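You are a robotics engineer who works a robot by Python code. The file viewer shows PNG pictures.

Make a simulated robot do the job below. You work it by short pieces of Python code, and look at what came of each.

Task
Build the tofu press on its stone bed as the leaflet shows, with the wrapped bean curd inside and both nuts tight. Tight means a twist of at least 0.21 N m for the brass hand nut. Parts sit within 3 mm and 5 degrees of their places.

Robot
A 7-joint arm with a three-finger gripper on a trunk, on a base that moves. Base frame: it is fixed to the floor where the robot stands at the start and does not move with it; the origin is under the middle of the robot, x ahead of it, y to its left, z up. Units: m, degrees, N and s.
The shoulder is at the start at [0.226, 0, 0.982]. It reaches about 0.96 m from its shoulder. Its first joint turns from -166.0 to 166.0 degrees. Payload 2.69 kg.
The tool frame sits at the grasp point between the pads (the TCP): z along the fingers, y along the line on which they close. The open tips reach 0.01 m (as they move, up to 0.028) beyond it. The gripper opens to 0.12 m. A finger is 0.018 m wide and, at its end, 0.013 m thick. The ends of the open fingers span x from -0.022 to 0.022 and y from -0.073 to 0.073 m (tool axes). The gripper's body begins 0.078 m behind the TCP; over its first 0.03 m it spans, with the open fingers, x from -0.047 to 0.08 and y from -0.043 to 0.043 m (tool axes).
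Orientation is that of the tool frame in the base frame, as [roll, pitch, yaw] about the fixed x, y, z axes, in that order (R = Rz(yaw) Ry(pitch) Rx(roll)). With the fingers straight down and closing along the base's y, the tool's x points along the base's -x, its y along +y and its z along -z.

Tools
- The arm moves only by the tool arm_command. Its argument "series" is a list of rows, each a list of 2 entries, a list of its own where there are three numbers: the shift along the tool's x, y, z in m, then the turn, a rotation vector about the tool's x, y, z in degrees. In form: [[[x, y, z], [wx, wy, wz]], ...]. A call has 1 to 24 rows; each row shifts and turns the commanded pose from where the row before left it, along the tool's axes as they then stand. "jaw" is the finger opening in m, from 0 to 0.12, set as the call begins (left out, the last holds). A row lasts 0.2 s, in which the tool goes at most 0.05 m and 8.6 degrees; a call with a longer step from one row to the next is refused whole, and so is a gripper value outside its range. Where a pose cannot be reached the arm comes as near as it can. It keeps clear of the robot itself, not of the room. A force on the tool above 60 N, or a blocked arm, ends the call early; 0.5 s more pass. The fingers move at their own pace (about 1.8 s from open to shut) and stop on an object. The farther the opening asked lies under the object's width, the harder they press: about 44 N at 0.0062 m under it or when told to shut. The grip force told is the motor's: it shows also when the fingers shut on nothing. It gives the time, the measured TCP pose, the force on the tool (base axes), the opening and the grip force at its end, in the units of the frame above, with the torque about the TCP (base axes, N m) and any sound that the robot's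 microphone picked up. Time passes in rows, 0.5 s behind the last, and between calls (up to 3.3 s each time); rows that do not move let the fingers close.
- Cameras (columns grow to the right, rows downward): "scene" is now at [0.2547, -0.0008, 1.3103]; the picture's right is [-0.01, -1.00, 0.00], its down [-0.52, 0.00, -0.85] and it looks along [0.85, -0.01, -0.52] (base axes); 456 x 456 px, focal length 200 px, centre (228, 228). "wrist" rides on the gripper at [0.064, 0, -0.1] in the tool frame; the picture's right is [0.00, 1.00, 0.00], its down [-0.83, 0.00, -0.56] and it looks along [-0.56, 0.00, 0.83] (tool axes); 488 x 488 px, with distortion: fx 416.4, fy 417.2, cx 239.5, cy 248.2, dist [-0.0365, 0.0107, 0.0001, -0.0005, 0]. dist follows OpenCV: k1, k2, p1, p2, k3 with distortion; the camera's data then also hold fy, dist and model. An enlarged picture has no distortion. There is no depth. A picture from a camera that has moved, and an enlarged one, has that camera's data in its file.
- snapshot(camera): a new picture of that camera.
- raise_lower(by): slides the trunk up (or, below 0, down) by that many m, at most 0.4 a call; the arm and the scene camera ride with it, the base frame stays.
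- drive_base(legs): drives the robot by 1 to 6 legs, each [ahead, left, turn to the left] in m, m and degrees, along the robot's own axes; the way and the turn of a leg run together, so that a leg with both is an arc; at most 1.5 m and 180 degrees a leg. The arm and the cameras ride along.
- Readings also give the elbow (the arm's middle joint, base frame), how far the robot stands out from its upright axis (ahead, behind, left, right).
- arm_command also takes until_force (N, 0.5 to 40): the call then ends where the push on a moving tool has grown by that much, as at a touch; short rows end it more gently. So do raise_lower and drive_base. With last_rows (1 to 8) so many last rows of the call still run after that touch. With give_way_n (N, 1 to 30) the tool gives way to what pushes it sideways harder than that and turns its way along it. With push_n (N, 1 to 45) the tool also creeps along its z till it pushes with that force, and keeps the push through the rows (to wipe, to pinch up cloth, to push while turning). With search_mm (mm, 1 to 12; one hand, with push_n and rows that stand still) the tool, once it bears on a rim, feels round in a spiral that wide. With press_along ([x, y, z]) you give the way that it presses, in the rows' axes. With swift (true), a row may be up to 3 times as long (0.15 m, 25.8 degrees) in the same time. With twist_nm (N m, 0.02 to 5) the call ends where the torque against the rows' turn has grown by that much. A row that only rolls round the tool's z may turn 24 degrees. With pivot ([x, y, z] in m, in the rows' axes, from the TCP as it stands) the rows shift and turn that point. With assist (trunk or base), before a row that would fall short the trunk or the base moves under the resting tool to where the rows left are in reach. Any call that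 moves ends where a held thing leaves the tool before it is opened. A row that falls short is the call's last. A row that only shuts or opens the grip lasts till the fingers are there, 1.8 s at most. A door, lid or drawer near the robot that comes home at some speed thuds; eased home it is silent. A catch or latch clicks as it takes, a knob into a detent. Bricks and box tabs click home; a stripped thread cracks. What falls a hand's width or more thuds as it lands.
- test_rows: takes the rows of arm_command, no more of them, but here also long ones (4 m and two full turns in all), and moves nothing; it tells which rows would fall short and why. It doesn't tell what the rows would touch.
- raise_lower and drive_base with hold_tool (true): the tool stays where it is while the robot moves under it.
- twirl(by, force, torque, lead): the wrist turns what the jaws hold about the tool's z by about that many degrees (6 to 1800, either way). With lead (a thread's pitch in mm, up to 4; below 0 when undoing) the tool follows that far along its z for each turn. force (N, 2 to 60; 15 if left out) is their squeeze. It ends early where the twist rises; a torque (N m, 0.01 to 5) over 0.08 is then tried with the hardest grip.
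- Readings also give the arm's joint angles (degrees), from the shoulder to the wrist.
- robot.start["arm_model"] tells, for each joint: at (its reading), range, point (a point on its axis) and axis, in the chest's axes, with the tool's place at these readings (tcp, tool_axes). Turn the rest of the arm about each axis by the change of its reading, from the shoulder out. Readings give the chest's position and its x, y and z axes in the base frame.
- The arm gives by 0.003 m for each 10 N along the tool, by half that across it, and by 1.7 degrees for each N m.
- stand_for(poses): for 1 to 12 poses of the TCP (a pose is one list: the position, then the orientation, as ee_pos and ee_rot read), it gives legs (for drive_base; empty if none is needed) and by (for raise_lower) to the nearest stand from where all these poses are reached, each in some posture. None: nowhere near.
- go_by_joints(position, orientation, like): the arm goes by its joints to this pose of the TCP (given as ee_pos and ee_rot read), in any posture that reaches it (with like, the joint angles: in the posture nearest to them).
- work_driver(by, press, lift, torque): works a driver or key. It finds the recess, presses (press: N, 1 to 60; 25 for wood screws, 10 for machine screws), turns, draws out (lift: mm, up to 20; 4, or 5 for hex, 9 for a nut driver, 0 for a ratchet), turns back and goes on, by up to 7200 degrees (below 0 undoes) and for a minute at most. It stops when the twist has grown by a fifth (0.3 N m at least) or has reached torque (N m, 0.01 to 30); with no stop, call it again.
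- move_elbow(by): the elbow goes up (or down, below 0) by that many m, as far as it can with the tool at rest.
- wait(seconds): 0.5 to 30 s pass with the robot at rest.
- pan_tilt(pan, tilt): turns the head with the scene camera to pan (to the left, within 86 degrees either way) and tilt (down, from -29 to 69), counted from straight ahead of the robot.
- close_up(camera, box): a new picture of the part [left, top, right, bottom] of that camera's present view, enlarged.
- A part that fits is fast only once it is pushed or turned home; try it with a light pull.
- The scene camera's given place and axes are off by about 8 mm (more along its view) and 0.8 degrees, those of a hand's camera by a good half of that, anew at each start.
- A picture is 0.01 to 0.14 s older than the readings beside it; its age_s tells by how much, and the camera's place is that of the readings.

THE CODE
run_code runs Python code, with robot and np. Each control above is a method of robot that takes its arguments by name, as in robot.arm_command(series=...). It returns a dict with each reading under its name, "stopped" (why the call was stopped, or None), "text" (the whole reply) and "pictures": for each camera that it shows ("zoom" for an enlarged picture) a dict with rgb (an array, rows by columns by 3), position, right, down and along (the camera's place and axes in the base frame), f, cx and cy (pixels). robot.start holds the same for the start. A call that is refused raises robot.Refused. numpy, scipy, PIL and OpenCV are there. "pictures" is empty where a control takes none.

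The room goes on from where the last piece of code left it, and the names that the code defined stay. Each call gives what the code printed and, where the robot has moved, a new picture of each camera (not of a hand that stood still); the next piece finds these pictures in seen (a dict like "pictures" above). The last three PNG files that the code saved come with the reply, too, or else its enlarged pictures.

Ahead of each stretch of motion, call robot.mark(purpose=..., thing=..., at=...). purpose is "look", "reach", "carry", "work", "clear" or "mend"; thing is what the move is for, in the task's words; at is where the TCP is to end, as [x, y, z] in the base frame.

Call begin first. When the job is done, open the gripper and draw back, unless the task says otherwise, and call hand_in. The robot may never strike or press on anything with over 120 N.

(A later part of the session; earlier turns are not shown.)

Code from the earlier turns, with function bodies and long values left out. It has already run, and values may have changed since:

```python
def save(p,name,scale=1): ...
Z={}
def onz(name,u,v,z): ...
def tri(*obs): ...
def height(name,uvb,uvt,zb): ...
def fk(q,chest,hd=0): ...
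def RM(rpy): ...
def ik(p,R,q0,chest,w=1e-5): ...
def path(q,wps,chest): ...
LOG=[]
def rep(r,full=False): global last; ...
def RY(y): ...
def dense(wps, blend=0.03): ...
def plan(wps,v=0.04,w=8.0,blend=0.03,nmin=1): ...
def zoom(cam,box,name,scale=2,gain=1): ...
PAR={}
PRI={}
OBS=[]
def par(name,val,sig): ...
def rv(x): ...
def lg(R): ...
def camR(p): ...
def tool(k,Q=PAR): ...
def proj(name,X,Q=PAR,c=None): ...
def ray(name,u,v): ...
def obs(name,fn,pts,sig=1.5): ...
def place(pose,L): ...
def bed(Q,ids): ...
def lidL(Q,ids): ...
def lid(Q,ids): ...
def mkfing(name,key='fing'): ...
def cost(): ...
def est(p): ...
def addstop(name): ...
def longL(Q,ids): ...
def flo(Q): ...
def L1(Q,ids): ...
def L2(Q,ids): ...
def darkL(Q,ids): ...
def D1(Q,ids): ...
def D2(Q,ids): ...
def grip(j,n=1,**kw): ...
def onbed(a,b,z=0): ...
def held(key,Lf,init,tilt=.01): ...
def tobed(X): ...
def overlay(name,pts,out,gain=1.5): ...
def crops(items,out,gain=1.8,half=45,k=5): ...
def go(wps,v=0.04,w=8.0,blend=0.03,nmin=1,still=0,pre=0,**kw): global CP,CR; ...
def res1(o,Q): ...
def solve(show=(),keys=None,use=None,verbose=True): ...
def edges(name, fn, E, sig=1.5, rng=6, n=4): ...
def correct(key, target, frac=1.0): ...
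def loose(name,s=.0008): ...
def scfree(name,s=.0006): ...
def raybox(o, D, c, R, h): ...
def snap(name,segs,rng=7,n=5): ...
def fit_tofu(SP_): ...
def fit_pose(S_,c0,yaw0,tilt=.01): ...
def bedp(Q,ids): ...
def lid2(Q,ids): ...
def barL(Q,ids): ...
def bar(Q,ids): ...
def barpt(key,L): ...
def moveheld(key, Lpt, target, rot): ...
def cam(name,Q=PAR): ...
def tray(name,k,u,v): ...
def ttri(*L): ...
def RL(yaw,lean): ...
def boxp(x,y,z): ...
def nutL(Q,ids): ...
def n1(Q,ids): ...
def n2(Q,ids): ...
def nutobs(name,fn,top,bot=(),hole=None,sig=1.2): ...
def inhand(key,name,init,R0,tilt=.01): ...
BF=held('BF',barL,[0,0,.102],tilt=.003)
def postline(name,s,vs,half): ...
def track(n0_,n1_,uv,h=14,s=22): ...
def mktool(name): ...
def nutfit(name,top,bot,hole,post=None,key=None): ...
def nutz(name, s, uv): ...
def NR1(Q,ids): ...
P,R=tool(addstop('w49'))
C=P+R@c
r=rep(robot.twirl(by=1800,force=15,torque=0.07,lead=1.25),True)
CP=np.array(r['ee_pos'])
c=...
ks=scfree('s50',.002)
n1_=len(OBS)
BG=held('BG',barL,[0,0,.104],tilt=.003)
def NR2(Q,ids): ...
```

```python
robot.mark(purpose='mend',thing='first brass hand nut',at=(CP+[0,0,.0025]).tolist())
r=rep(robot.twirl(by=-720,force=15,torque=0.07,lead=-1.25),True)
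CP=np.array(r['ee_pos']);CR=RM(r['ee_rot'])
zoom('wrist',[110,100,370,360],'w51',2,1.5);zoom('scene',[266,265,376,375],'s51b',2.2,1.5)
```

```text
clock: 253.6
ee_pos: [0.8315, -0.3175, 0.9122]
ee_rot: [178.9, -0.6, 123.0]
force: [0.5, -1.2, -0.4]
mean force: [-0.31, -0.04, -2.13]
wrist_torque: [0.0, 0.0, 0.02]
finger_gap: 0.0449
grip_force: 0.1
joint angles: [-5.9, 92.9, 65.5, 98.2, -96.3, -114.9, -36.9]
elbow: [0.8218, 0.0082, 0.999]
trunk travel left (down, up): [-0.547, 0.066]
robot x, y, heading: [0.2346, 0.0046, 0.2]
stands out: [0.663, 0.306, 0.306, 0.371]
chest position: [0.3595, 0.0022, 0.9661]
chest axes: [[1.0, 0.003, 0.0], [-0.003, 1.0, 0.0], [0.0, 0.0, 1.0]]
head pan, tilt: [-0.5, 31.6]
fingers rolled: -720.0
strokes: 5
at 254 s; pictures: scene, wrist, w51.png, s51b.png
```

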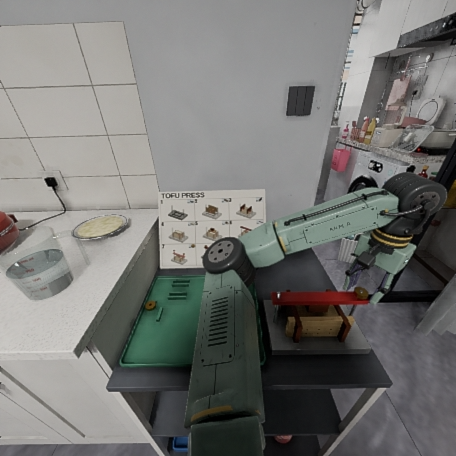

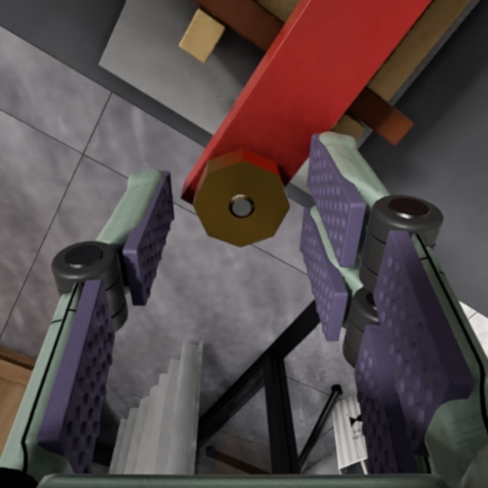

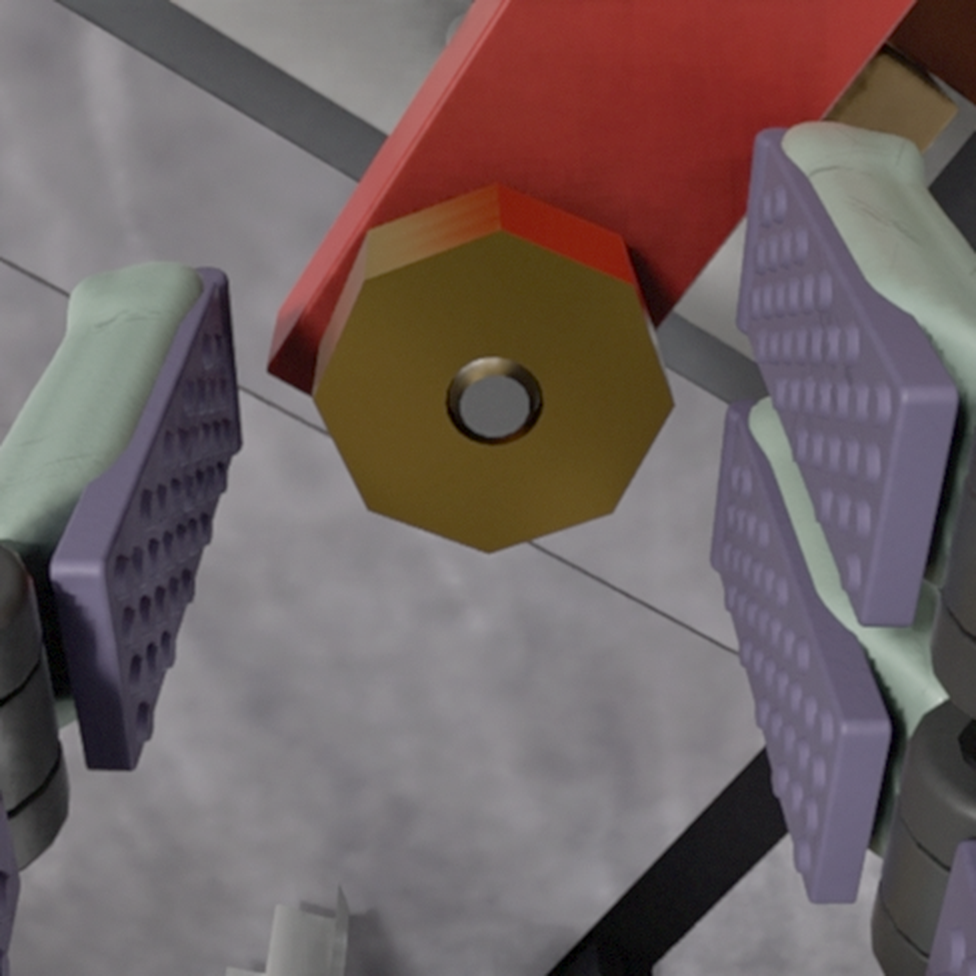

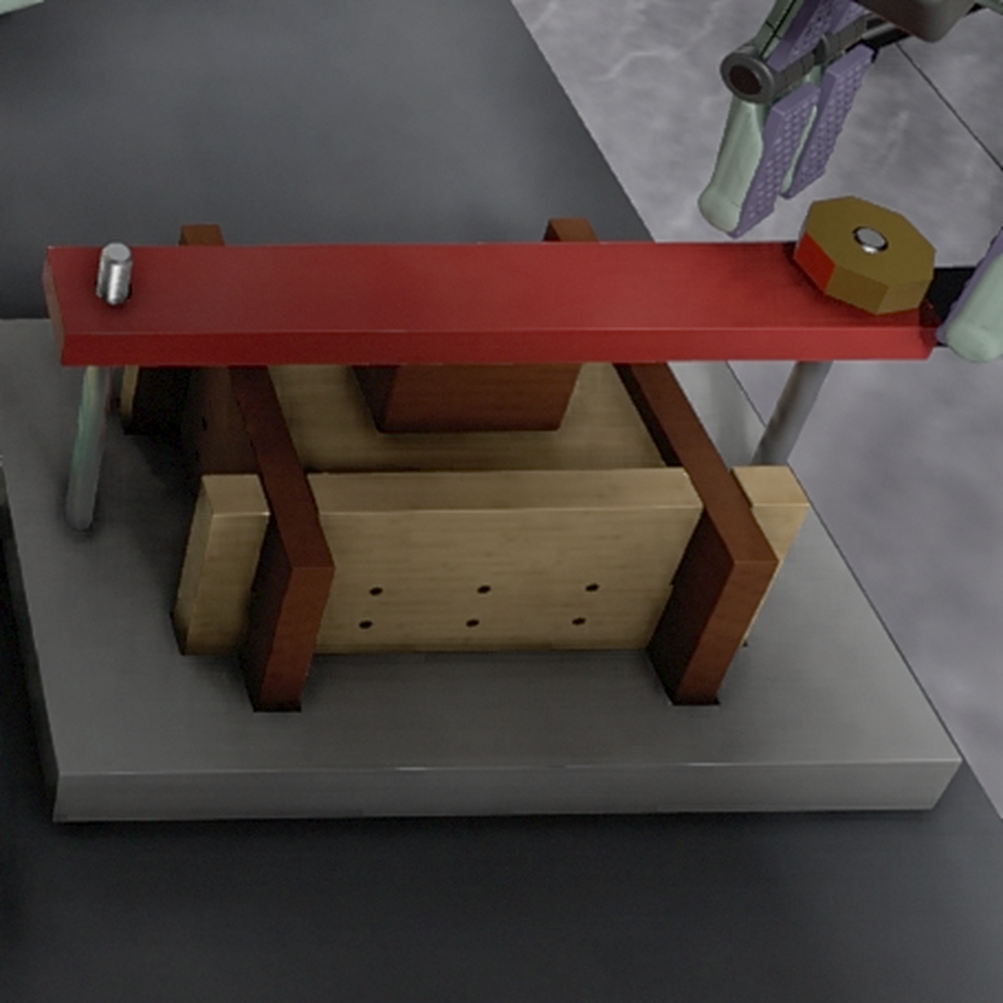

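```python
c=nutfit('w51',[(499,231),(632,285),(675,404),(614,512),(489,554),(366,509),(312,397),(365,281)],[(499,182),(623,236),(371,233)],(494.5,401),(494.5,405))
ks=scfree('s51b',.002);n1_=len(OBS)
obs('s51b',bed,[(('c',-1,1),(58,776)),(('c',-1,-1),(963,759)),(('s',-1,1,1),(254,713)),(('s',-1,1,-1),(302,712)),(('s',-1,-1,-1),(673,705)),(('s',-1,-1,1),(721,704)),(('p',1),(117,252)),(('p',-1),(872,237))])
def barfit(key,name,pts,E,z=.1035,t=.02):
    fn=held(key,barL,[0,0,z],tilt=.003);PRI[key][1][:2]=.0005;PRI[key][1][3]=.1;PRI[key][1][5]=.003;PAR[key][3]=t
    obs(name,fn,pts);ks='sc%d'%Z[name]['st'];solve(keys=[ks,key],use=OBS[n1_:],verbose=False)
    edges(name,fn,E,rng=4);solve([key,ks],keys=[ks,key],use=OBS[n1_:]);print(barpt(key,[[0,.102,0],[0,-.102,0]]))
barfit('BH','s51b',[(('t',1,1),(48,247)),(('t',-1,1),(67,335)),(('b',-1,1),(62,366)),(('b',-1,-1),(927,358))],[(('t',1,1),('t',1,-1),(250,246),(770,241)),(('b',-1,1),('b',-1,-1),(300,364),(900,358))])
# the same fit for the level bar before
n1_=len(OBS);obs('s40b',bed,[(('c',-1,1),(54,804)),(('c',-1,-1),(942,789)),(('s',-1,1,1),(247,741)),(('s',-1,1,-1),(294,740)),(('s',-1,-1,-1),(659,733)),(('s',-1,-1,1),(706,732)),(('p',1),(110,290)),(('p',-1),(851,276))])
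barfit('BI','s40b',[(('t',1,1),(41,289)),(('t',-1,1),(61,375)),(('b',-1,1),(57,406)),(('b',-1,-1),(909,390))],[(('t',1,1),('t',1,-1),(250,285),(770,276)),(('b',-1,1),('b',-1,-1),(300,402),(900,390))],t=0)
```

```text
w51/N_w51 1.0(2.3@10)
N_w51 [-0.0017  0.001   0.023   0.0007 -0.0043  0.558 ] 
   +- [0.0001 0.     0.0003 0.0035 0.0039 0.0027]
nut top in tool [-1.6873  1.0146 23.0007] angle 31.96905369018457
nut top over post tip mm [ 0.0244  0.0183 -0.5769]
  edge ('t', 1, 1) ('t', 1, -1) [0.5, 0.75, -0.25, 1.25]
  edge ('b', -1, 1) ('b', -1, -1) [2.5, 2.5, 0.5, 1.25]
s51b/bed 0.7(1.4@0); s51b/BH 0.6(1.4@0); s51b/e_BH 0.7(1.2@2)
BH [-0.     -0.0007  0.1025  0.0196 -0.0002  0.0019] 
   +- [0.0004 0.0003 0.0006 0.0035 0.003  0.0025]
sc63 [ 0.0009 -0.0002 -0.0161] 
   +- [0.0004 0.0003 0.0006]
[[-0.0002  0.1013  0.1045]
 [ 0.0001 -0.1027  0.1005]]
  edge ('t', 1, 1) ('t', 1, -1) [0.25, 0.0, -0.75, 0.5]
  edge ('b', -1, 1) ('b', -1, -1) [2.0, 1.75, 0.5, 0.5]
s40b/bed 0.7(1.5@5); s40b/BI 0.6(1.0@1); s40b/e_BI 0.6(1.1@2)
BI [ 0.     -0.0005  0.1023  0.0036  0.0001  0.0019] 
   +- [0.0004 0.0003 0.0006 0.0037 0.003  0.0025]
sc51 [ 0.      0.     -0.0002] 
   +- [0.0003 0.0002 0.0004]
[[-0.0002  0.1015  0.1027]
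 [ 0.0002 -0.1025  0.1019]]
at 254 s; pictures: none, as the robot has not moved
```

```python
P,R=tool(addstop('w51'));nt=onbed(0,-.102,.1192-.0006);CR=R;CP=nt-R@c;print(CP,P)
yaw2=270+np.degrees(PAR['n2'][3])+22.5-3;R2=RL(yaw2,-8.5);tip=np.r_[PAR['n2'][:2],PAR['n1'][2]-.0063];G2=tip-R2@[0,0,.0277];print(G2,yaw2)
W=[(CP+[0,0,.03],RY(128)),([.84,-.22,.95],RY(160)),([.89,.13,.935],RY(250)),(G2-R2@[0,0,.075],RL(yaw2-3,-8.5)),(G2,R2)]
rows,poses=plan(W,v=.03,w=8.4,blend=.03);q=np.array(last['joint angles']);ch=np.array(last['chest position'])
for i,(p_,R_) in enumerate(poses):
    q,e=ik(p_,R_,q,ch)
    if i%3==0 or i==len(poses)-1: print(p_,q.round(),round(e,4),fk(q,ch)[2][3].round(3))
```

```text
[ 0.8313 -0.3162  0.9156] [ 0.8315 -0.3174  0.9118]
[0.899  0.2586 0.7883] 290.2072549427746
[ 0.8313 -0.3162  0.9275] [  -6.   95.   65.   97.  -98. -115.  -39.] 0.0 [0.818 0.009 1.011]
[ 0.8367 -0.2568  0.9483] [ -16.   97.   63.  102. -104. -115.  -59.] 0.0 [0.811 0.067 1.025]
[ 0.847  -0.1713  0.9479] [ -29.   96.   61.  109. -107. -115.  -78.] 0.0 [0.786 0.147 1.023]
[ 0.8595 -0.0837  0.9442] [ -42.   96.   60.  112. -108. -115.  -90.] 0.0 [0.744 0.219 1.018]
[0.8722 0.0054 0.9403] [ -54.   95.   61.  112. -107. -115. -100.] 0.0 [0.692 0.275 1.015]
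[0.8849 0.0945 0.9365] [ -64.   95.   62.  108. -104. -115. -109.] 0.0 [0.643 0.311 1.012]
[0.8951 0.1768 0.9063] [ -71.   94.   67.  104.  -97. -114. -120.] 0.0 [0.607 0.33  1.004]
[0.9018 0.2465 0.8526] [ -75.   92.   74.  101.  -89. -111. -130.] 0.0 [0.586 0.34  0.986]
[0.899  0.2586 0.7883] [ -77.   87.   79.  102.  -83. -107. -134.] 0.0 [0.576 0.344 0.953]
at 254 s; pictures: none, as the robot has not moved
```

```python
CP=(CP+P)/2
robot.mark(purpose='clear',thing='first brass hand nut',at=[CP[0],CP[1],.94])
r=go([([CP[0],CP[1],.94],RY(126))],v=.03)
robot.mark(purpose='reach',thing='second brass hand nut',at=G2.tolist())
r=rep(robot.move_elbow(by=0.10));print(np.array(r['ee_pos'])-CP)
zoom('wrist',[0,0,488,488],'w52f',2,1.5);CP,CR=est(Z['w52f'])
if r['elbow'][2]>1.08:
    r=go([([.84,-.24,.948],RY(152)),([.89,.13,.935],RY(250)),(G2-R2@[0,0,.075],RL(yaw2-3,-8.5)),(G2-R2@[0,0,.028],R2)],v=.033,w=8.5,blend=.04,jaw=.04)
zoom('wrist',[110,60,370,320],'w53',2,1.5);zoom('scene',[266,265,376,375],'s53b',2.2,1.5)
```

```text
t 254.6 pos [0.8331, -0.319, 0.9371] rot [-179.9, -0.1, 125.9] F [-0.5, 0.3, -0.5] T [0.02, -0.01, 0.0] gap 0.0449 0.0 elb [0.8106, 0.0215, 1.0488] q [-8.2, 100.0, 69.3, 96.7, -103.3, -109.2, -38.1]  
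rows 3 err mm [ 1.6933 -2.2091 -2.9   ] deg [ 0.0222  0.1397 -0.0999] chest [0.3595, 0.0005, 0.973]
{"joints allow a turn about the tool's z of": [210.0, -140.0]}
t 255.7 pos [0.8327, -0.3188, 0.9374] rot [180.0, -0.2, 125.8] F [-1.0, 0.5, -0.1] T [0.0, 0.01, -0.01] gap 0.0449 0.1 elb [0.7715, 0.0344, 1.1508] q [-12.7, 118.6, 85.1, 96.8, -119.1, -91.3, -31.2]  
[ 0.0013 -0.002  -0.0026]
Traceback (most recent call last):
  File "code95", line 8, in <module>
    r=go([([.84,-.24,.948],RY(152)),([.89,.13,.935],RY(250)),(G2-R2@[0,0,.075],RL(yaw2-3,-8.5)),(G2-R2@[0,0,.028],R2)],v=.033,w=8.5,blend=.04,jaw=.04)
  File "code25", line 6, in go
    r=robot.arm_command(series=rows[i:i+24],**kw); kw.pop('jaw',None)
Refused: row 5 steps farther than a row can; nothing moved
at 256 s; pictures: scene, wrist, w52f.png
```

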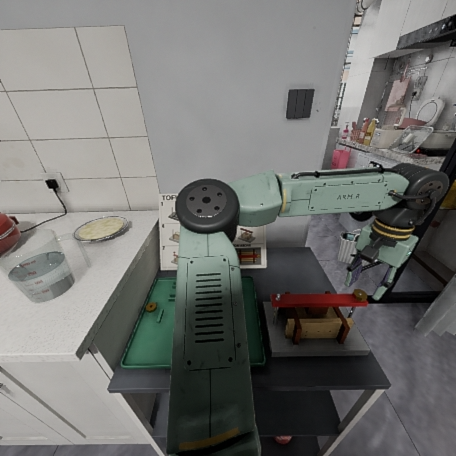

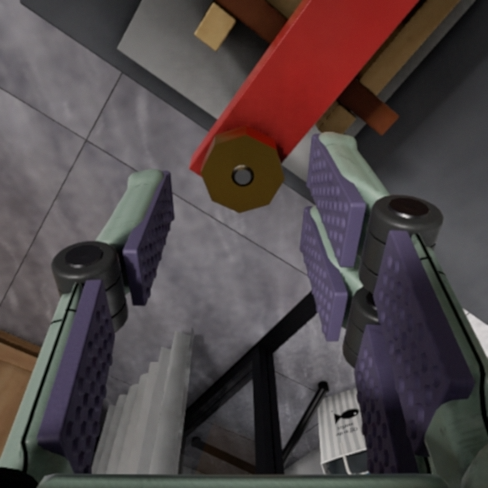

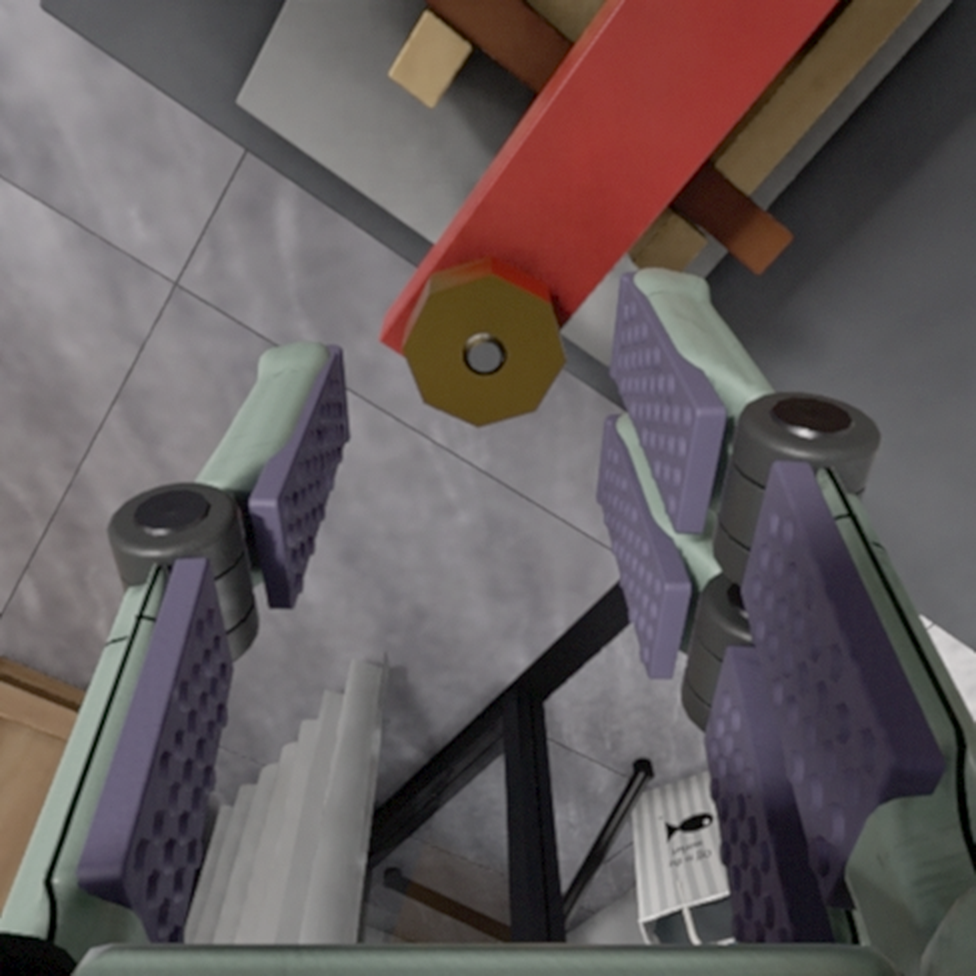

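```python
W=[([.842,-.22,.948],RY(152)),([.89,.14,.935],RY(252)),(G2-R2@[0,0,.075],RL(yaw2-6,-8.5)),(G2-R2@[0,0,.028],R2)]
rows,_=plan(W,v=.036,w=8.3,blend=.04);print(len(rows),max(np.linalg.norm(x[1]) for x in rows))
r=go(W,v=.036,w=8.3,blend=.04,jaw=.04)
zoom('wrist',[110,60,370,320],'w53',2,1.5);zoom('scene',[266,265,376,375],'s53b',2.2,1.5)
```

```text
22 8.621657479408862
t 260.6 pos [0.9032, 0.2529, 0.8141] rot [-179.9, 8.2, -69.9] F [-0.7, -0.8, -0.1] T [0.04, -0.03, 0.01] gap 0.0404 0.0 elb [0.5657, 0.332, 1.084] q [-77.0, 106.2, 93.5, 101.7, -99.1, -89.0, -133.6]  
rows 22 err mm [ 2.7695 -1.7991 -1.9184] deg [-0.2475 -0.1962 -0.1218] chest [0.3594, 0.0013, 0.9821]
{"joints allow a turn about the tool's z of": [300.0, -40.0]}
at 261 s; pictures: scene, wrist, w53.png, s53b.png
```

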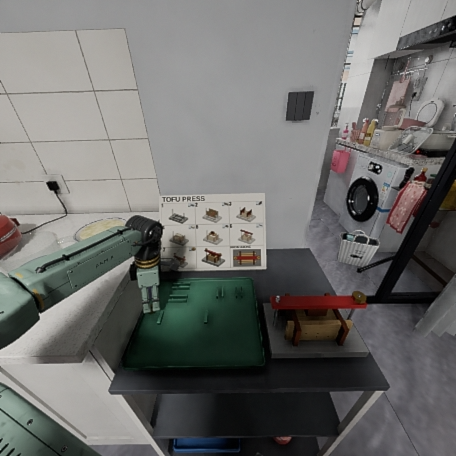

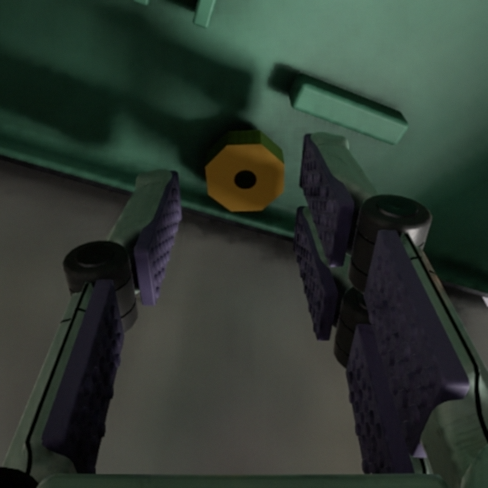

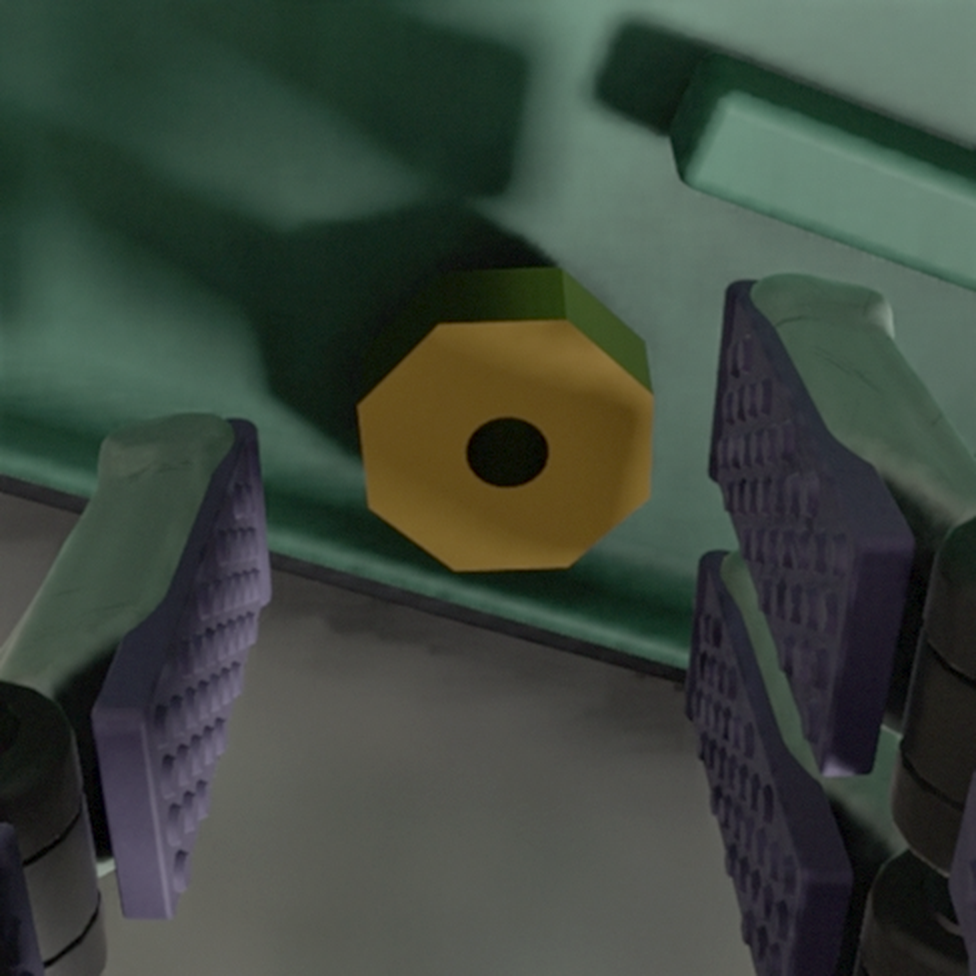

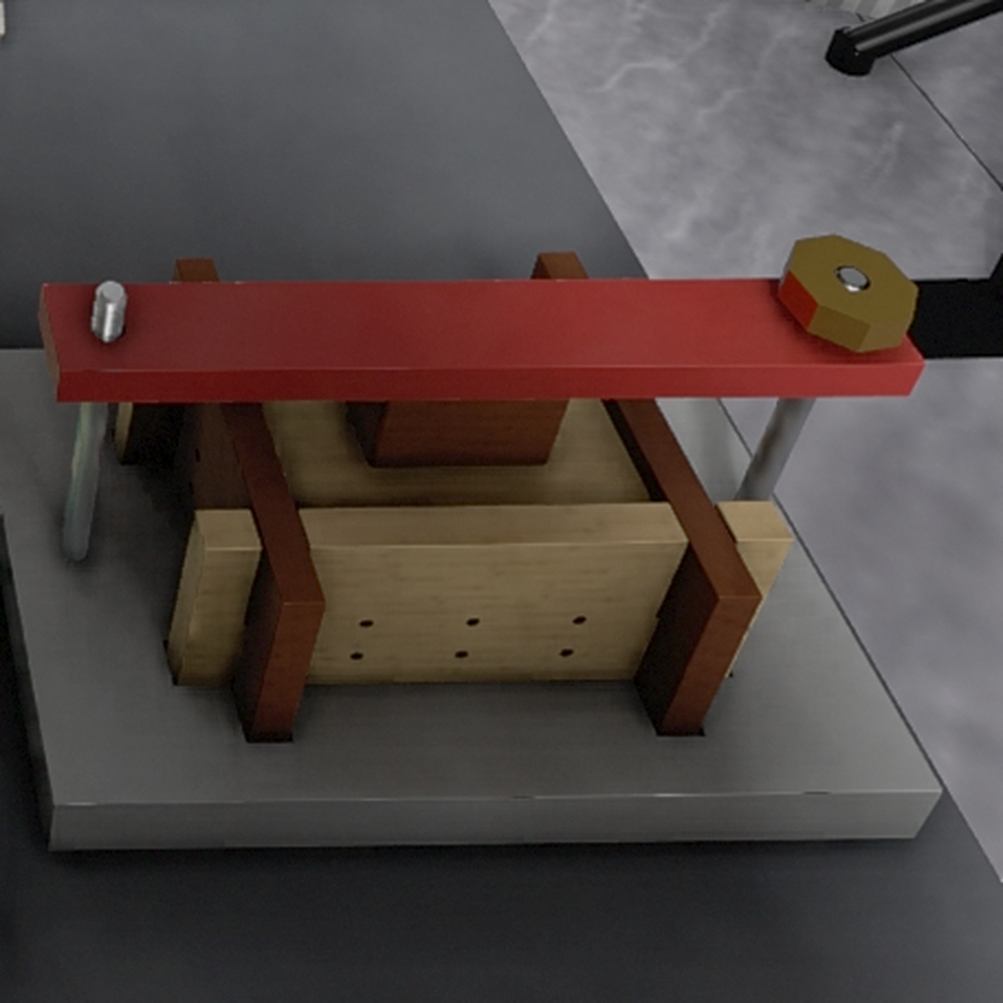

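```python
k1=loose('w53',.002);PRI[k1][1][3:]=.0015;n1_=len(OBS)
nutobs('w53',n2,[(439,323),(566,319),(656,395),(650,499),(570,568),(454,572),(367,508),(356,405)],[(562,267)],(507.5,452))
solve(keys=[k1],use=OBS[n1_:]);P,R=tool(k1);print(P-CP,np.degrees(lg(R@CR.T)))
print('rim outer',[onz('w53',*uv,.7645) for uv in ((5,476),(275,552),(680,670))],'holder',onz('w53',688,186,.764))
CP,CR=P,R
R2=RL(yaw2,-8.3);tip=np.r_[PAR['n2'][:2]+[0,-.0005],PAR['n1'][2]-.0068];G2=tip-R2@[0,0,.0277]
r=go([(G2-R2@[0,0,.014],R2),(G2,R2)],v=.005,blend=.004,until_force=4)
zoom('wrist',[110,100,370,360],'w54',2,1.5)
```

```text
w53/n2 0.8(2.0@8)
[ 0.0028 -0.0005 -0.0027] [-0.1663 -0.1552  0.0194]
rim outer [array([0.9462, 0.2859, 0.7645]), array([0.9164, 0.2854, 0.7645]), array([0.8665, 0.285 , 0.7645])] holder [0.8917 0.2309 0.764 ]
t 262.3 pos [0.899, 0.2569, 0.7981] rot [180.0, 8.2, -69.8] F [0.4, -0.3, -0.2] T [-0.03, 0.0, 0.0] gap 0.0404 0.0 elb [0.5693, 0.3348, 1.0707] q [-77.6, 104.6, 94.6, 102.5, -97.5, -88.1, -133.9] STOP stopped in row 6: the force on the tool changed by as much as was asked; the commanded pose now lies on the row's line, as far along as the tool got
rows 7 err mm [0. 0. 0.] deg [-0.0938 -0.0345 -0.0073] chest [0.3593, 0.0012, 0.982]
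{"joints allow a turn about the tool's z of": [300.0, -40.0]}
at 262 s; pictures: scene, wrist, w54.png
```

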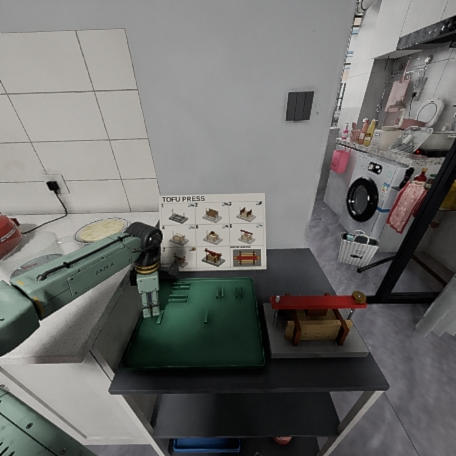

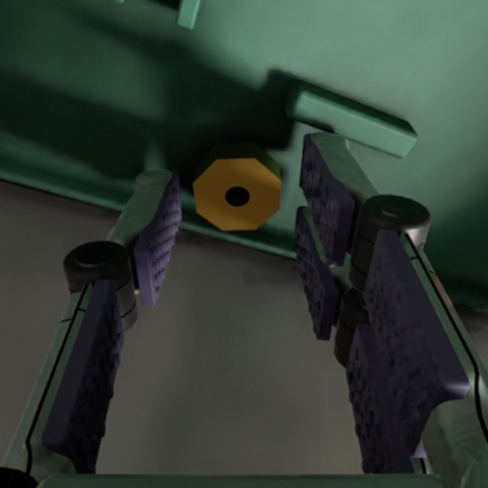

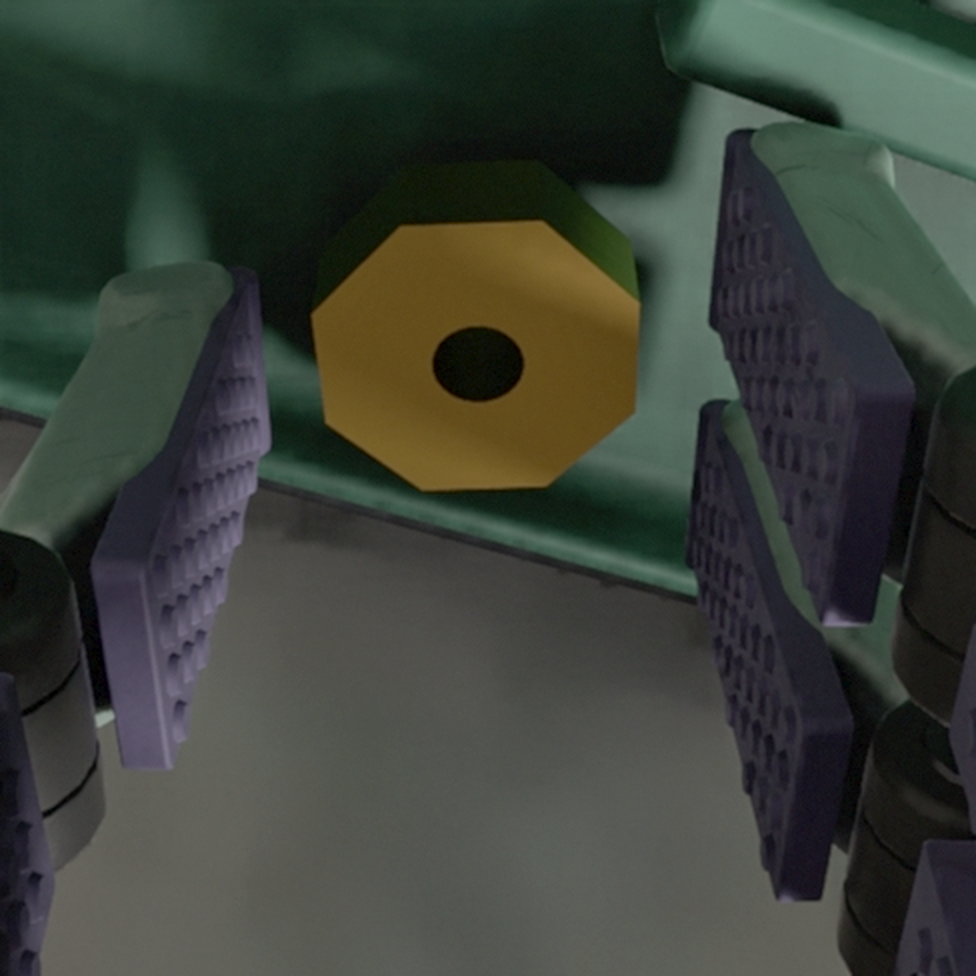

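```python
k1=loose('w54',.002);PRI[k1][1][3:]=.0015;n1_=len(OBS)
nutobs('w54',n2,[(400,225),(543,219),(642,302),(636,413),(547,488),(421,492),(325,423),(310,314)],[(539,160)],(478,364))
solve(keys=[k1],use=OBS[n1_:]);P,R=tool(k1);print(P,R.T@(np.r_[PAR['n2'][:2],PAR['n1'][2]]-P))
print('holder',tri(('w53',688,186),('w40f',169,107)),tri(('w54',668,68),('w40f',169,107)),[onz('w54',*uv,.766) for uv in ((700,82),(970,176))])
CP,CR=P,R
R2=RL(284,-8.0);tip=np.r_[PAR['n2'][:2]+[0,.0006],PAR['n1'][2]-.006];G2=tip-R2@[0,0,.0277]
r=go([(G2+[0,0,P[2]-G2[2]+.001],R2),(G2,R2)],v=.003,w=4,blend=.0005,until_force=4,jaw=.037)
zoom('wrist',[110,100,370,360],'w55',2,1.5)
```

```text
w54/n2 0.9(2.5@8)
[0.8991 0.2569 0.7966] [-0.0015 -0.0005  0.0299]
holder (array([0.8917, 0.2309, 0.764 ]), [0.0, 0.0]) (array([0.8922, 0.2315, 0.7623]), [0.0001, 0.0001]) [array([0.8902, 0.2301, 0.766 ]), array([0.8646, 0.2295, 0.766 ])]
t 264.0 pos [0.8974, 0.2573, 0.7893] rot [180.0, 8.3, -76.3] F [0.1, -0.3, -0.5] T [0.01, 0.0, 0.01] gap 0.0373 0.0 elb [0.5616, 0.3389, 1.064] q [-78.3, 103.5, 94.7, 103.5, -95.7, -87.5, -128.1]  
rows 6 err mm [-1.1193 -1.9848  0.6393] deg [ 0.2913  0.0718 -0.3   ] chest [0.3595, 0.0013, 0.982]
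{"joints allow a turn about the tool's z of": [300.0, -40.0]}
at 264 s; pictures: scene, wrist, w55.png
```

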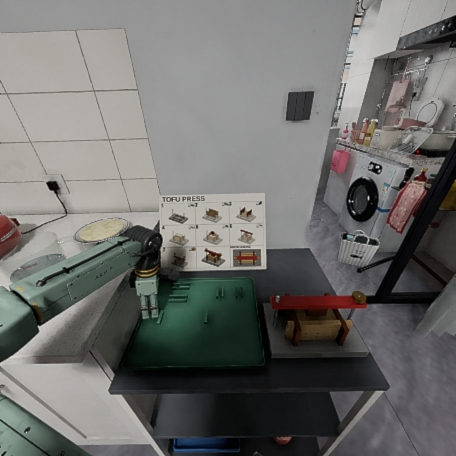

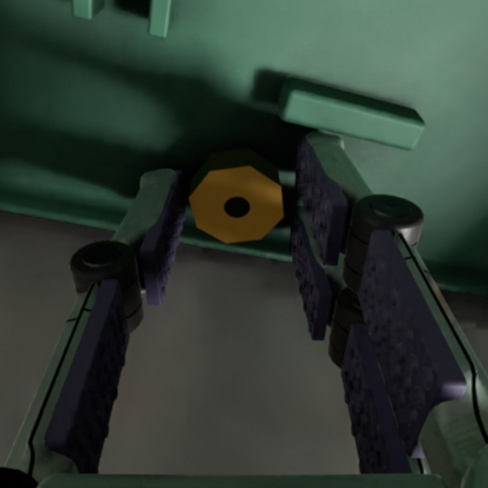

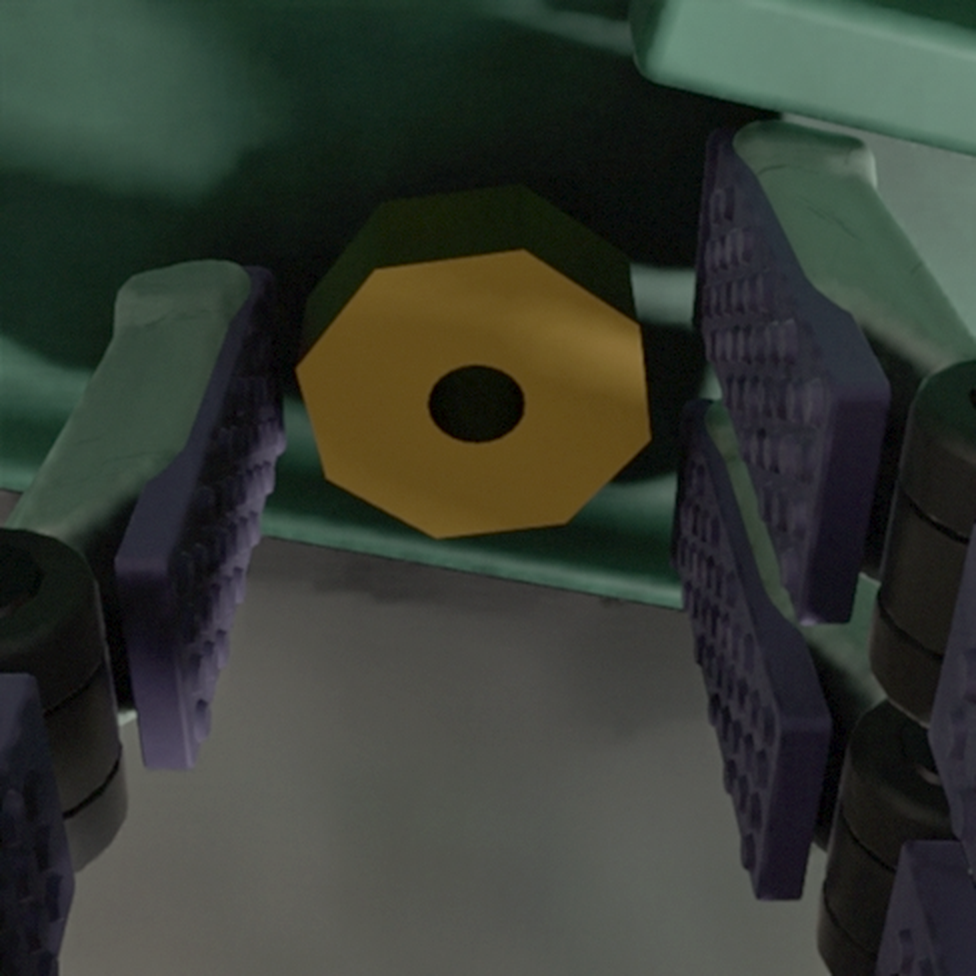

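```python
print(CP, CR)
top55=[(375,269),(525,249),(641,323),(651,438),(566,524),(437,539),(326,479),(296,370)]
try:
    print(nutfit('w55',top55,[(1,(521,183))],(476.5,404),None))
except Exception as e:
    print('err',repr(e))
zoom('wrist',[110,100,370,360],'w56')
```

```text
[0.8985 0.2593 0.7887] [[ 0.2396 -0.9703 -0.0337]
 [-0.9609 -0.2419  0.135 ]
 [-0.1392  0.     -0.9903]]
err ValueError('setting an array element with a sequence. The requested array has an inhomogeneous shape after 1 dimensions. The detected shape was (2,) + inhomogeneous part.')
at 264 s; pictures: w56.png
```

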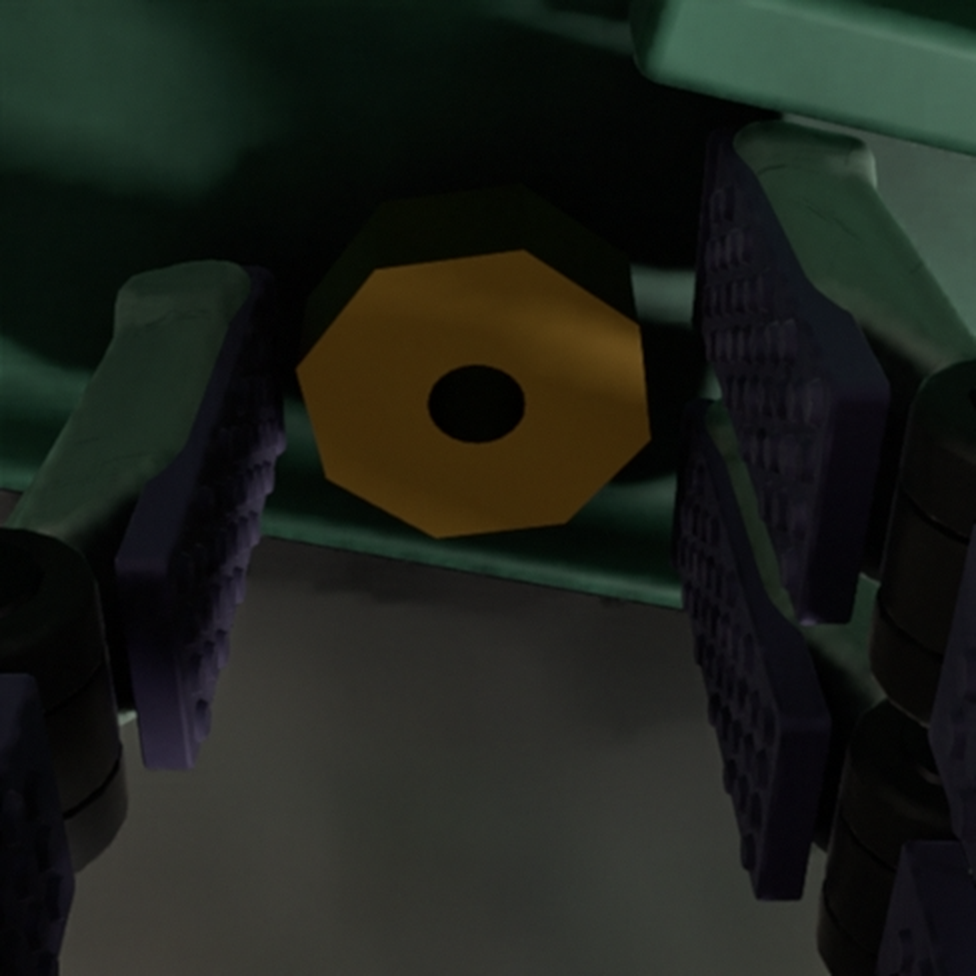

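```python
c=nutfit('w55',top55,[(521,183)],(476.5,404),None)
print({k:np.round(v*1e3,2) for k,v in PAR.items() if k.startswith('N_') or k.startswith('nut') or k.startswith('N')})
print(last['text'])
print([ (k,Z[k]['cam']) for k in list(Z)[-25:]])
```

```text
w55/N_w55 0.7(1.5@8)
N_w55 [-0.0012 -0.0006  0.0215  0.0033 -0.0026  0.0117] 
   +- [0.0002 0.     0.0003 0.0036 0.0036 0.0027]
nut top in tool [-1.1632 -0.5739 21.4624] angle 0.6708506502931829
{'N1': array([ -1.02,   0.83,  23.78,  -0.15,   3.25, -27.18]), 'N1b': array([ -1.26,   0.84,  24.07,  -0.52,   6.62, -22.72]), 'N1c': array([ -1.26,   0.84,  24.07,  -0.52,   6.62, -22.72]), 'N_w48': array([ -0.47,   0.64,  19.68,   1.61,  -0.59, 229.75]), 'N_w49': array([ -1.26,   0.98,  21.12,   0.41,   3.01, 213.64]), 'NR1': array([   0.09, -101.99,  121.49,  196.59]), 'N_w50': array([ -1.79,   0.88,  19.78,   6.07,  -0.16, 548.96]), 'NR2': array([   0.15, -102.07,  116.17,  543.67]), 'N_w51': array([ -1.69,   1.01,  23.  ,   0.66,  -4.3 , 557.97]), 'N_w55': array([-1.16, -0.57, 21.46,  3.32, -2.63, 11.71])}
clock: 264.0
ee_pos: [0.8974, 0.2573, 0.7893]
ee_rot: [180.0, 8.3, -76.3]
force: [0.1, -0.3, -0.5]
wrist_torque: [0.01, 0.0, 0.01]
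finger_gap: 0.0373
grip_force: 0.0
joint angles: [-78.3, 103.5, 94.7, 103.5, -95.7, -87.5, -128.1]
elbow: [0.5616, 0.3389, 1.064]
joints allow a turn about the tool's z of: [300.0, -40.0]
trunk travel left (down, up): [-0.559, 0.054]
robot x, y, heading: [0.2346, 0.0046, 0.2]
stands out: [0.722, 0.306, 0.407, 0.306]
chest position: [0.3595, 0.0013, 0.982]
chest axes: [[1.0, 0.003, -0.0001], [-0.003, 1.0, 0.0], [0.0001, 0.0, 1.0]]
head pan, tilt: [-0.5, 31.6]
[('w45', 'wrist'), ('s45', 'scene'), ('w46f', 'wrist'), ('w46', 'wrist'), ('s46', 'scene'), ('w47f', 'wrist'), ('w47', 'wrist'), ('s47', 'scene'), ('w48f', 'wrist'), ('w48', 'wrist'), ('s48', 'scene'), ('w49', 'wrist'), ('s49', 'scene'), ('w50', 'wrist'), ('s50', 'scene'), ('s50b', 'scene'), ('s50z', 'scene'), ('w51', 'wrist'), ('s51b', 'scene'), ('w52f', 'wrist'), ('w53', 'wrist'), ('s53b', 'scene'), ('w54', 'wrist'), ('w55', 'wrist'), ('w56', 'wrist')]
at 264 s; pictures: none, as the robot has not moved
```

```python
robot.mark(purpose='reach',thing='second brass hand nut',at=[float(x) for x in CP])
r=grip(0.0,2)
zoom('wrist',[110,100,370,360],'w57',gain=1.5)
```

```text
t 265.2 pos [0.8975, 0.2567, 0.7904] rot [-179.9, 8.2, -76.3] F [0.8, 0.0, 1.0] T [-0.02, -0.03, 0.0] gap 0.0299 43.7 elb [0.5657, 0.3368, 1.0608] q [-78.3, 103.5, 94.6, 103.5, -95.8, -87.5, -128.1]
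at 265 s; pictures: scene, wrist, w57.png
```

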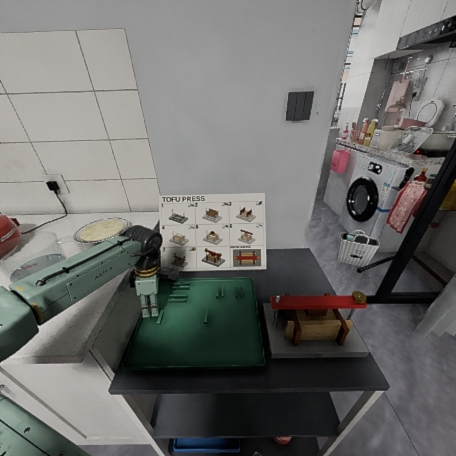

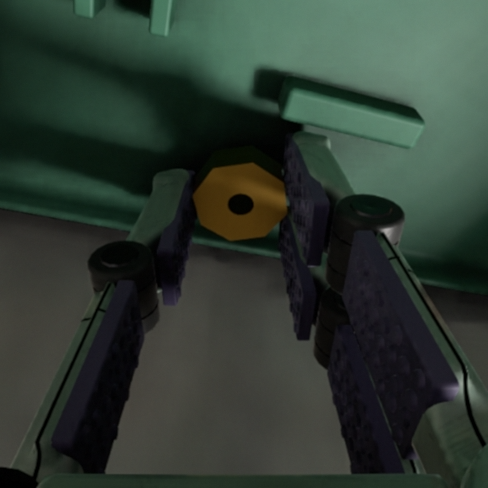

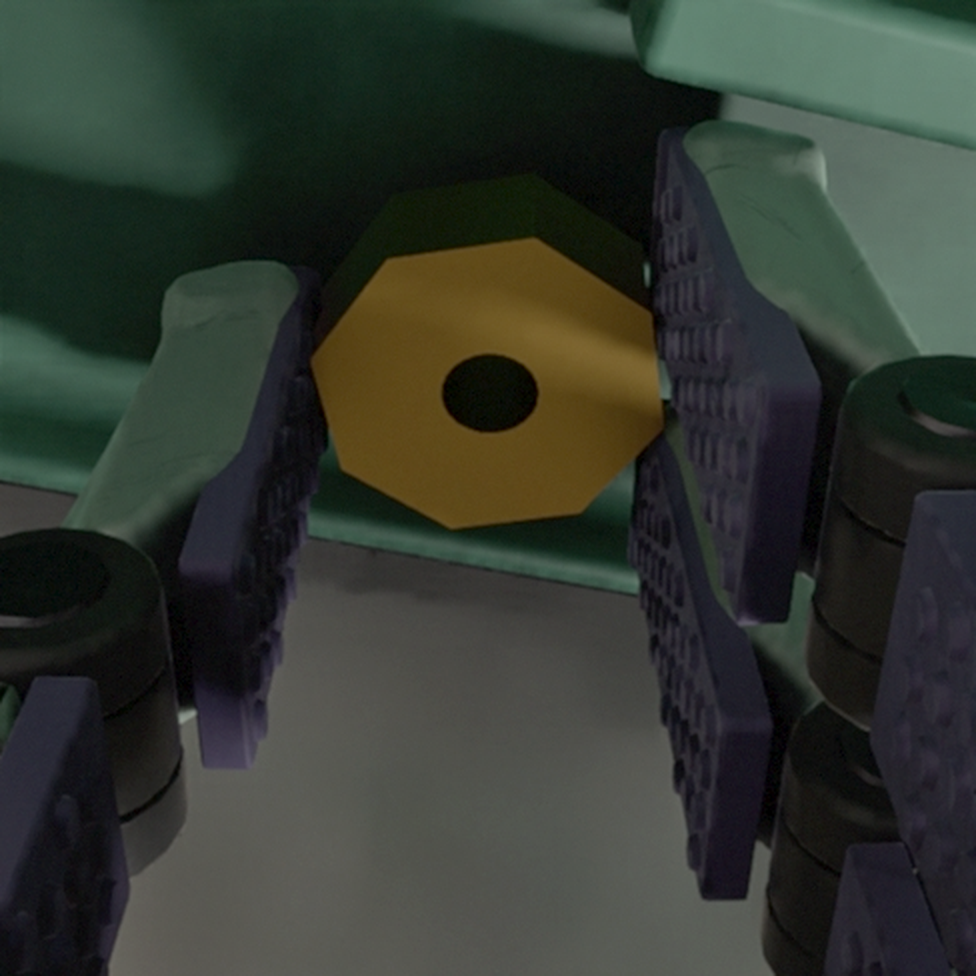

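```python
top57=[(387,259),(537,237),(654,311),(665,428),(583,513),(453,530),(341,470),(310,361)]
c2=nutfit('w57',top57,[(532,171),(394,193)],(490,393),None,key='N2')
P,R=tool(addstop('w57'));print(P,R, CP)
print('nut1 hover log')
for L in LOG[-22:]:
    print(L['clock'],L['ee_pos'],L['ee_rot'],L['force'],L['finger_gap'],L['joint angles'],L['elbow'])
```

```text
w57/N2 0.7(1.3@10)
N2 [-0.0004  0.0007  0.0221  0.0032  0.0003  0.0281] 
   +- [0.0001 0.     0.0003 0.0035 0.0034 0.0027]
nut top in tool [-0.4302  0.6709 22.0561] angle 1.6105441226346777
[0.8977 0.2579 0.7896] [[ 0.2383 -0.9706 -0.0331]
 [-0.9609 -0.2406  0.1372]
 [-0.1412 -0.0009 -0.99  ]] [0.8985 0.2593 0.7887]
nut1 hover log
102.7 [0.8321, -0.2171, 0.9179] [180.0, -4.3, 90.5] [-0.8, 0.5, -1.0] 0.03 [-26.6, 111.1, 78.2, 109.3, -113.5, -97.6, 4.1] [0.7755, 0.1186, 1.1174]
105.4 [0.832, -0.217, 0.8956] [179.9, -4.7, 90.5] [0.7, -0.3, 0.5] 0.03 [-26.2, 110.0, 80.8, 110.7, -111.7, -95.9, 3.4] [0.7789, 0.1171, 1.1101]
107.7 [0.8323, -0.1894, 0.9421] [180.0, 0.0, 124.6] [-0.9, -1.0, -0.6] 0.0421 [-34.0, 111.6, 73.6, 111.8, -116.2, -96.0, -26.8] [0.7532, 0.1583, 1.124]
112.6 [0.8344, 0.2537, 0.8166] [180.0, 8.3, -77.1] [0.3, -0.9, -0.5] 0.0421 [-88.2, 105.1, 89.0, 115.0, -97.7, -89.8, -129.3] [0.5055, 0.3485, 1.0747]
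114.6 [0.8267, 0.2576, 0.7915] [180.0, 8.4, -77.1] [0.6, 0.7, -0.3] 0.0421 [-89.2, 103.1, 91.4, 116.4, -94.7, -88.3, -129.6] [0.4992, 0.3517, 1.0626]
116.8 [0.8278, 0.2577, 0.7918] [180.0, 8.4, -77.1] [-0.4, -0.2, 7.4] 0.0305 [-89.0, 103.0, 91.5, 116.3, -94.5, -88.3, -129.6] [0.4974, 0.3537, 1.0575]
117.7 [0.8278, 0.2577, 0.7918] [-180.0, 8.4, -77.2] [-0.8, -0.3, -0.3] 0.0343 [-89.1, 102.9, 91.4, 116.3, -94.5, -88.3, -129.6] [0.4982, 0.3517, 1.0618]
118.7 [0.8278, 0.2577, 0.7918] [-180.0, 8.4, -77.2] [0.7, 0.1, -0.1] 0.0308 [-89.1, 102.9, 91.4, 116.3, -94.5, -88.4, -129.6] [0.4982, 0.3517, 1.0618]
123.4 [0.8293, -0.3193, 0.9307] [-179.8, 8.3, -165.2] [-0.3, 0.0, -0.5] 0.0308 [-11.1, 112.2, 79.9, 102.9, -105.9, -96.7, -108.6] [0.7928, 0.0327, 1.1235]
124.7 [0.8282, -0.3174, 0.9311] [-179.6, 8.8, -165.1] [-0.5, 0.4, 0.2] 0.0308 [-11.5, 112.2, 79.8, 103.5, -105.5, -96.6, -108.9] [0.7892, 0.0365, 1.1233]
126.6 [0.8304, -0.3185, 0.9282] [-179.6, 8.8, -165.1] [0.3, 0.2, 0.0] 0.0308 [-11.4, 112.0, 80.0, 103.3, -105.2, -96.5, -108.7] [0.791, 0.0335, 1.1219]
132.6 [0.8306, -0.3178, 0.9179] [-179.6, 8.6, -165.1] [-0.4, 0.9, 0.2] 0.0305 [-11.3, 110.8, 80.4, 103.8, -104.3, -96.3, -109.0] [0.7942, 0.0351, 1.1144]
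134.5 [0.8343, -0.3166, 0.9162] [-179.9, -0.3, -166.5] [0.4, 0.4, 0.5] 0.0423 [-11.8, 106.8, 79.0, 99.1, -108.7, -97.5, -103.4] [0.7989, 0.0393, 1.0931]
162.1 [0.8324, -0.3167, 0.9155] [-179.4, 0.0, 13.1] [-1.2, -0.1, 0.1] 0.0449 [-6.2, 90.8, 65.0, 98.8, -95.2, -115.1, 73.1] [0.8198, 0.0086, 0.9929]
225.9 [0.8347, -0.3158, 0.9079] [-178.9, 0.7, -57.6] [-0.8, 0.7, 0.0] 0.0449 [-5.9, 90.9, 65.5, 98.9, -94.5, -115.2, 143.5] [0.8204, 0.0088, 0.9944]
253.6 [0.8315, -0.3175, 0.9122] [178.9, -0.6, 123.0] [0.5, -1.2, -0.4] 0.0449 [-5.9, 92.9, 65.5, 98.2, -96.3, -114.9, -36.9] [0.8218, 0.0082, 0.999]
254.6 [0.8331, -0.319, 0.9371] [-179.9, -0.1, 125.9] [-0.5, 0.3, -0.5] 0.0449 [-8.2, 100.0, 69.3, 96.7, -103.3, -109.2, -38.1] [0.8106, 0.0215, 1.0488]
255.7 [0.8327, -0.3188, 0.9374] [180.0, -0.2, 125.8] [-1.0, 0.5, -0.1] 0.0449 [-12.7, 118.6, 85.1, 96.8, -119.1, -91.3, -31.2] [0.7715, 0.0344, 1.1508]
260.6 [0.9032, 0.2529, 0.8141] [-179.9, 8.2, -69.9] [-0.7, -0.8, -0.1] 0.0404 [-77.0, 106.2, 93.5, 101.7, -99.1, -89.0, -133.6] [0.5657, 0.332, 1.084]
262.3 [0.899, 0.2569, 0.7981] [180.0, 8.2, -69.8] [0.4, -0.3, -0.2] 0.0404 [-77.6, 104.6, 94.6, 102.5, -97.5, -88.1, -133.9] [0.5693, 0.3348, 1.0707]
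264.0 [0.8974, 0.2573, 0.7893] [180.0, 8.3, -76.3] [0.1, -0.3, -0.5] 0.0373 [-78.3, 103.5, 94.7, 103.5, -95.7, -87.5, -128.1] [0.5616, 0.3389, 1.064]
265.2 [0.8975, 0.2567, 0.7904] [-179.9, 8.2, -76.3] [0.8, 0.0, 1.0] 0.0299 [-78.3, 103.5, 94.6, 103.5, -95.8, -87.5, -128.1] [0.5657, 0.3368, 1.0608]
at 265 s; pictures: none, as the robot has not moved
```

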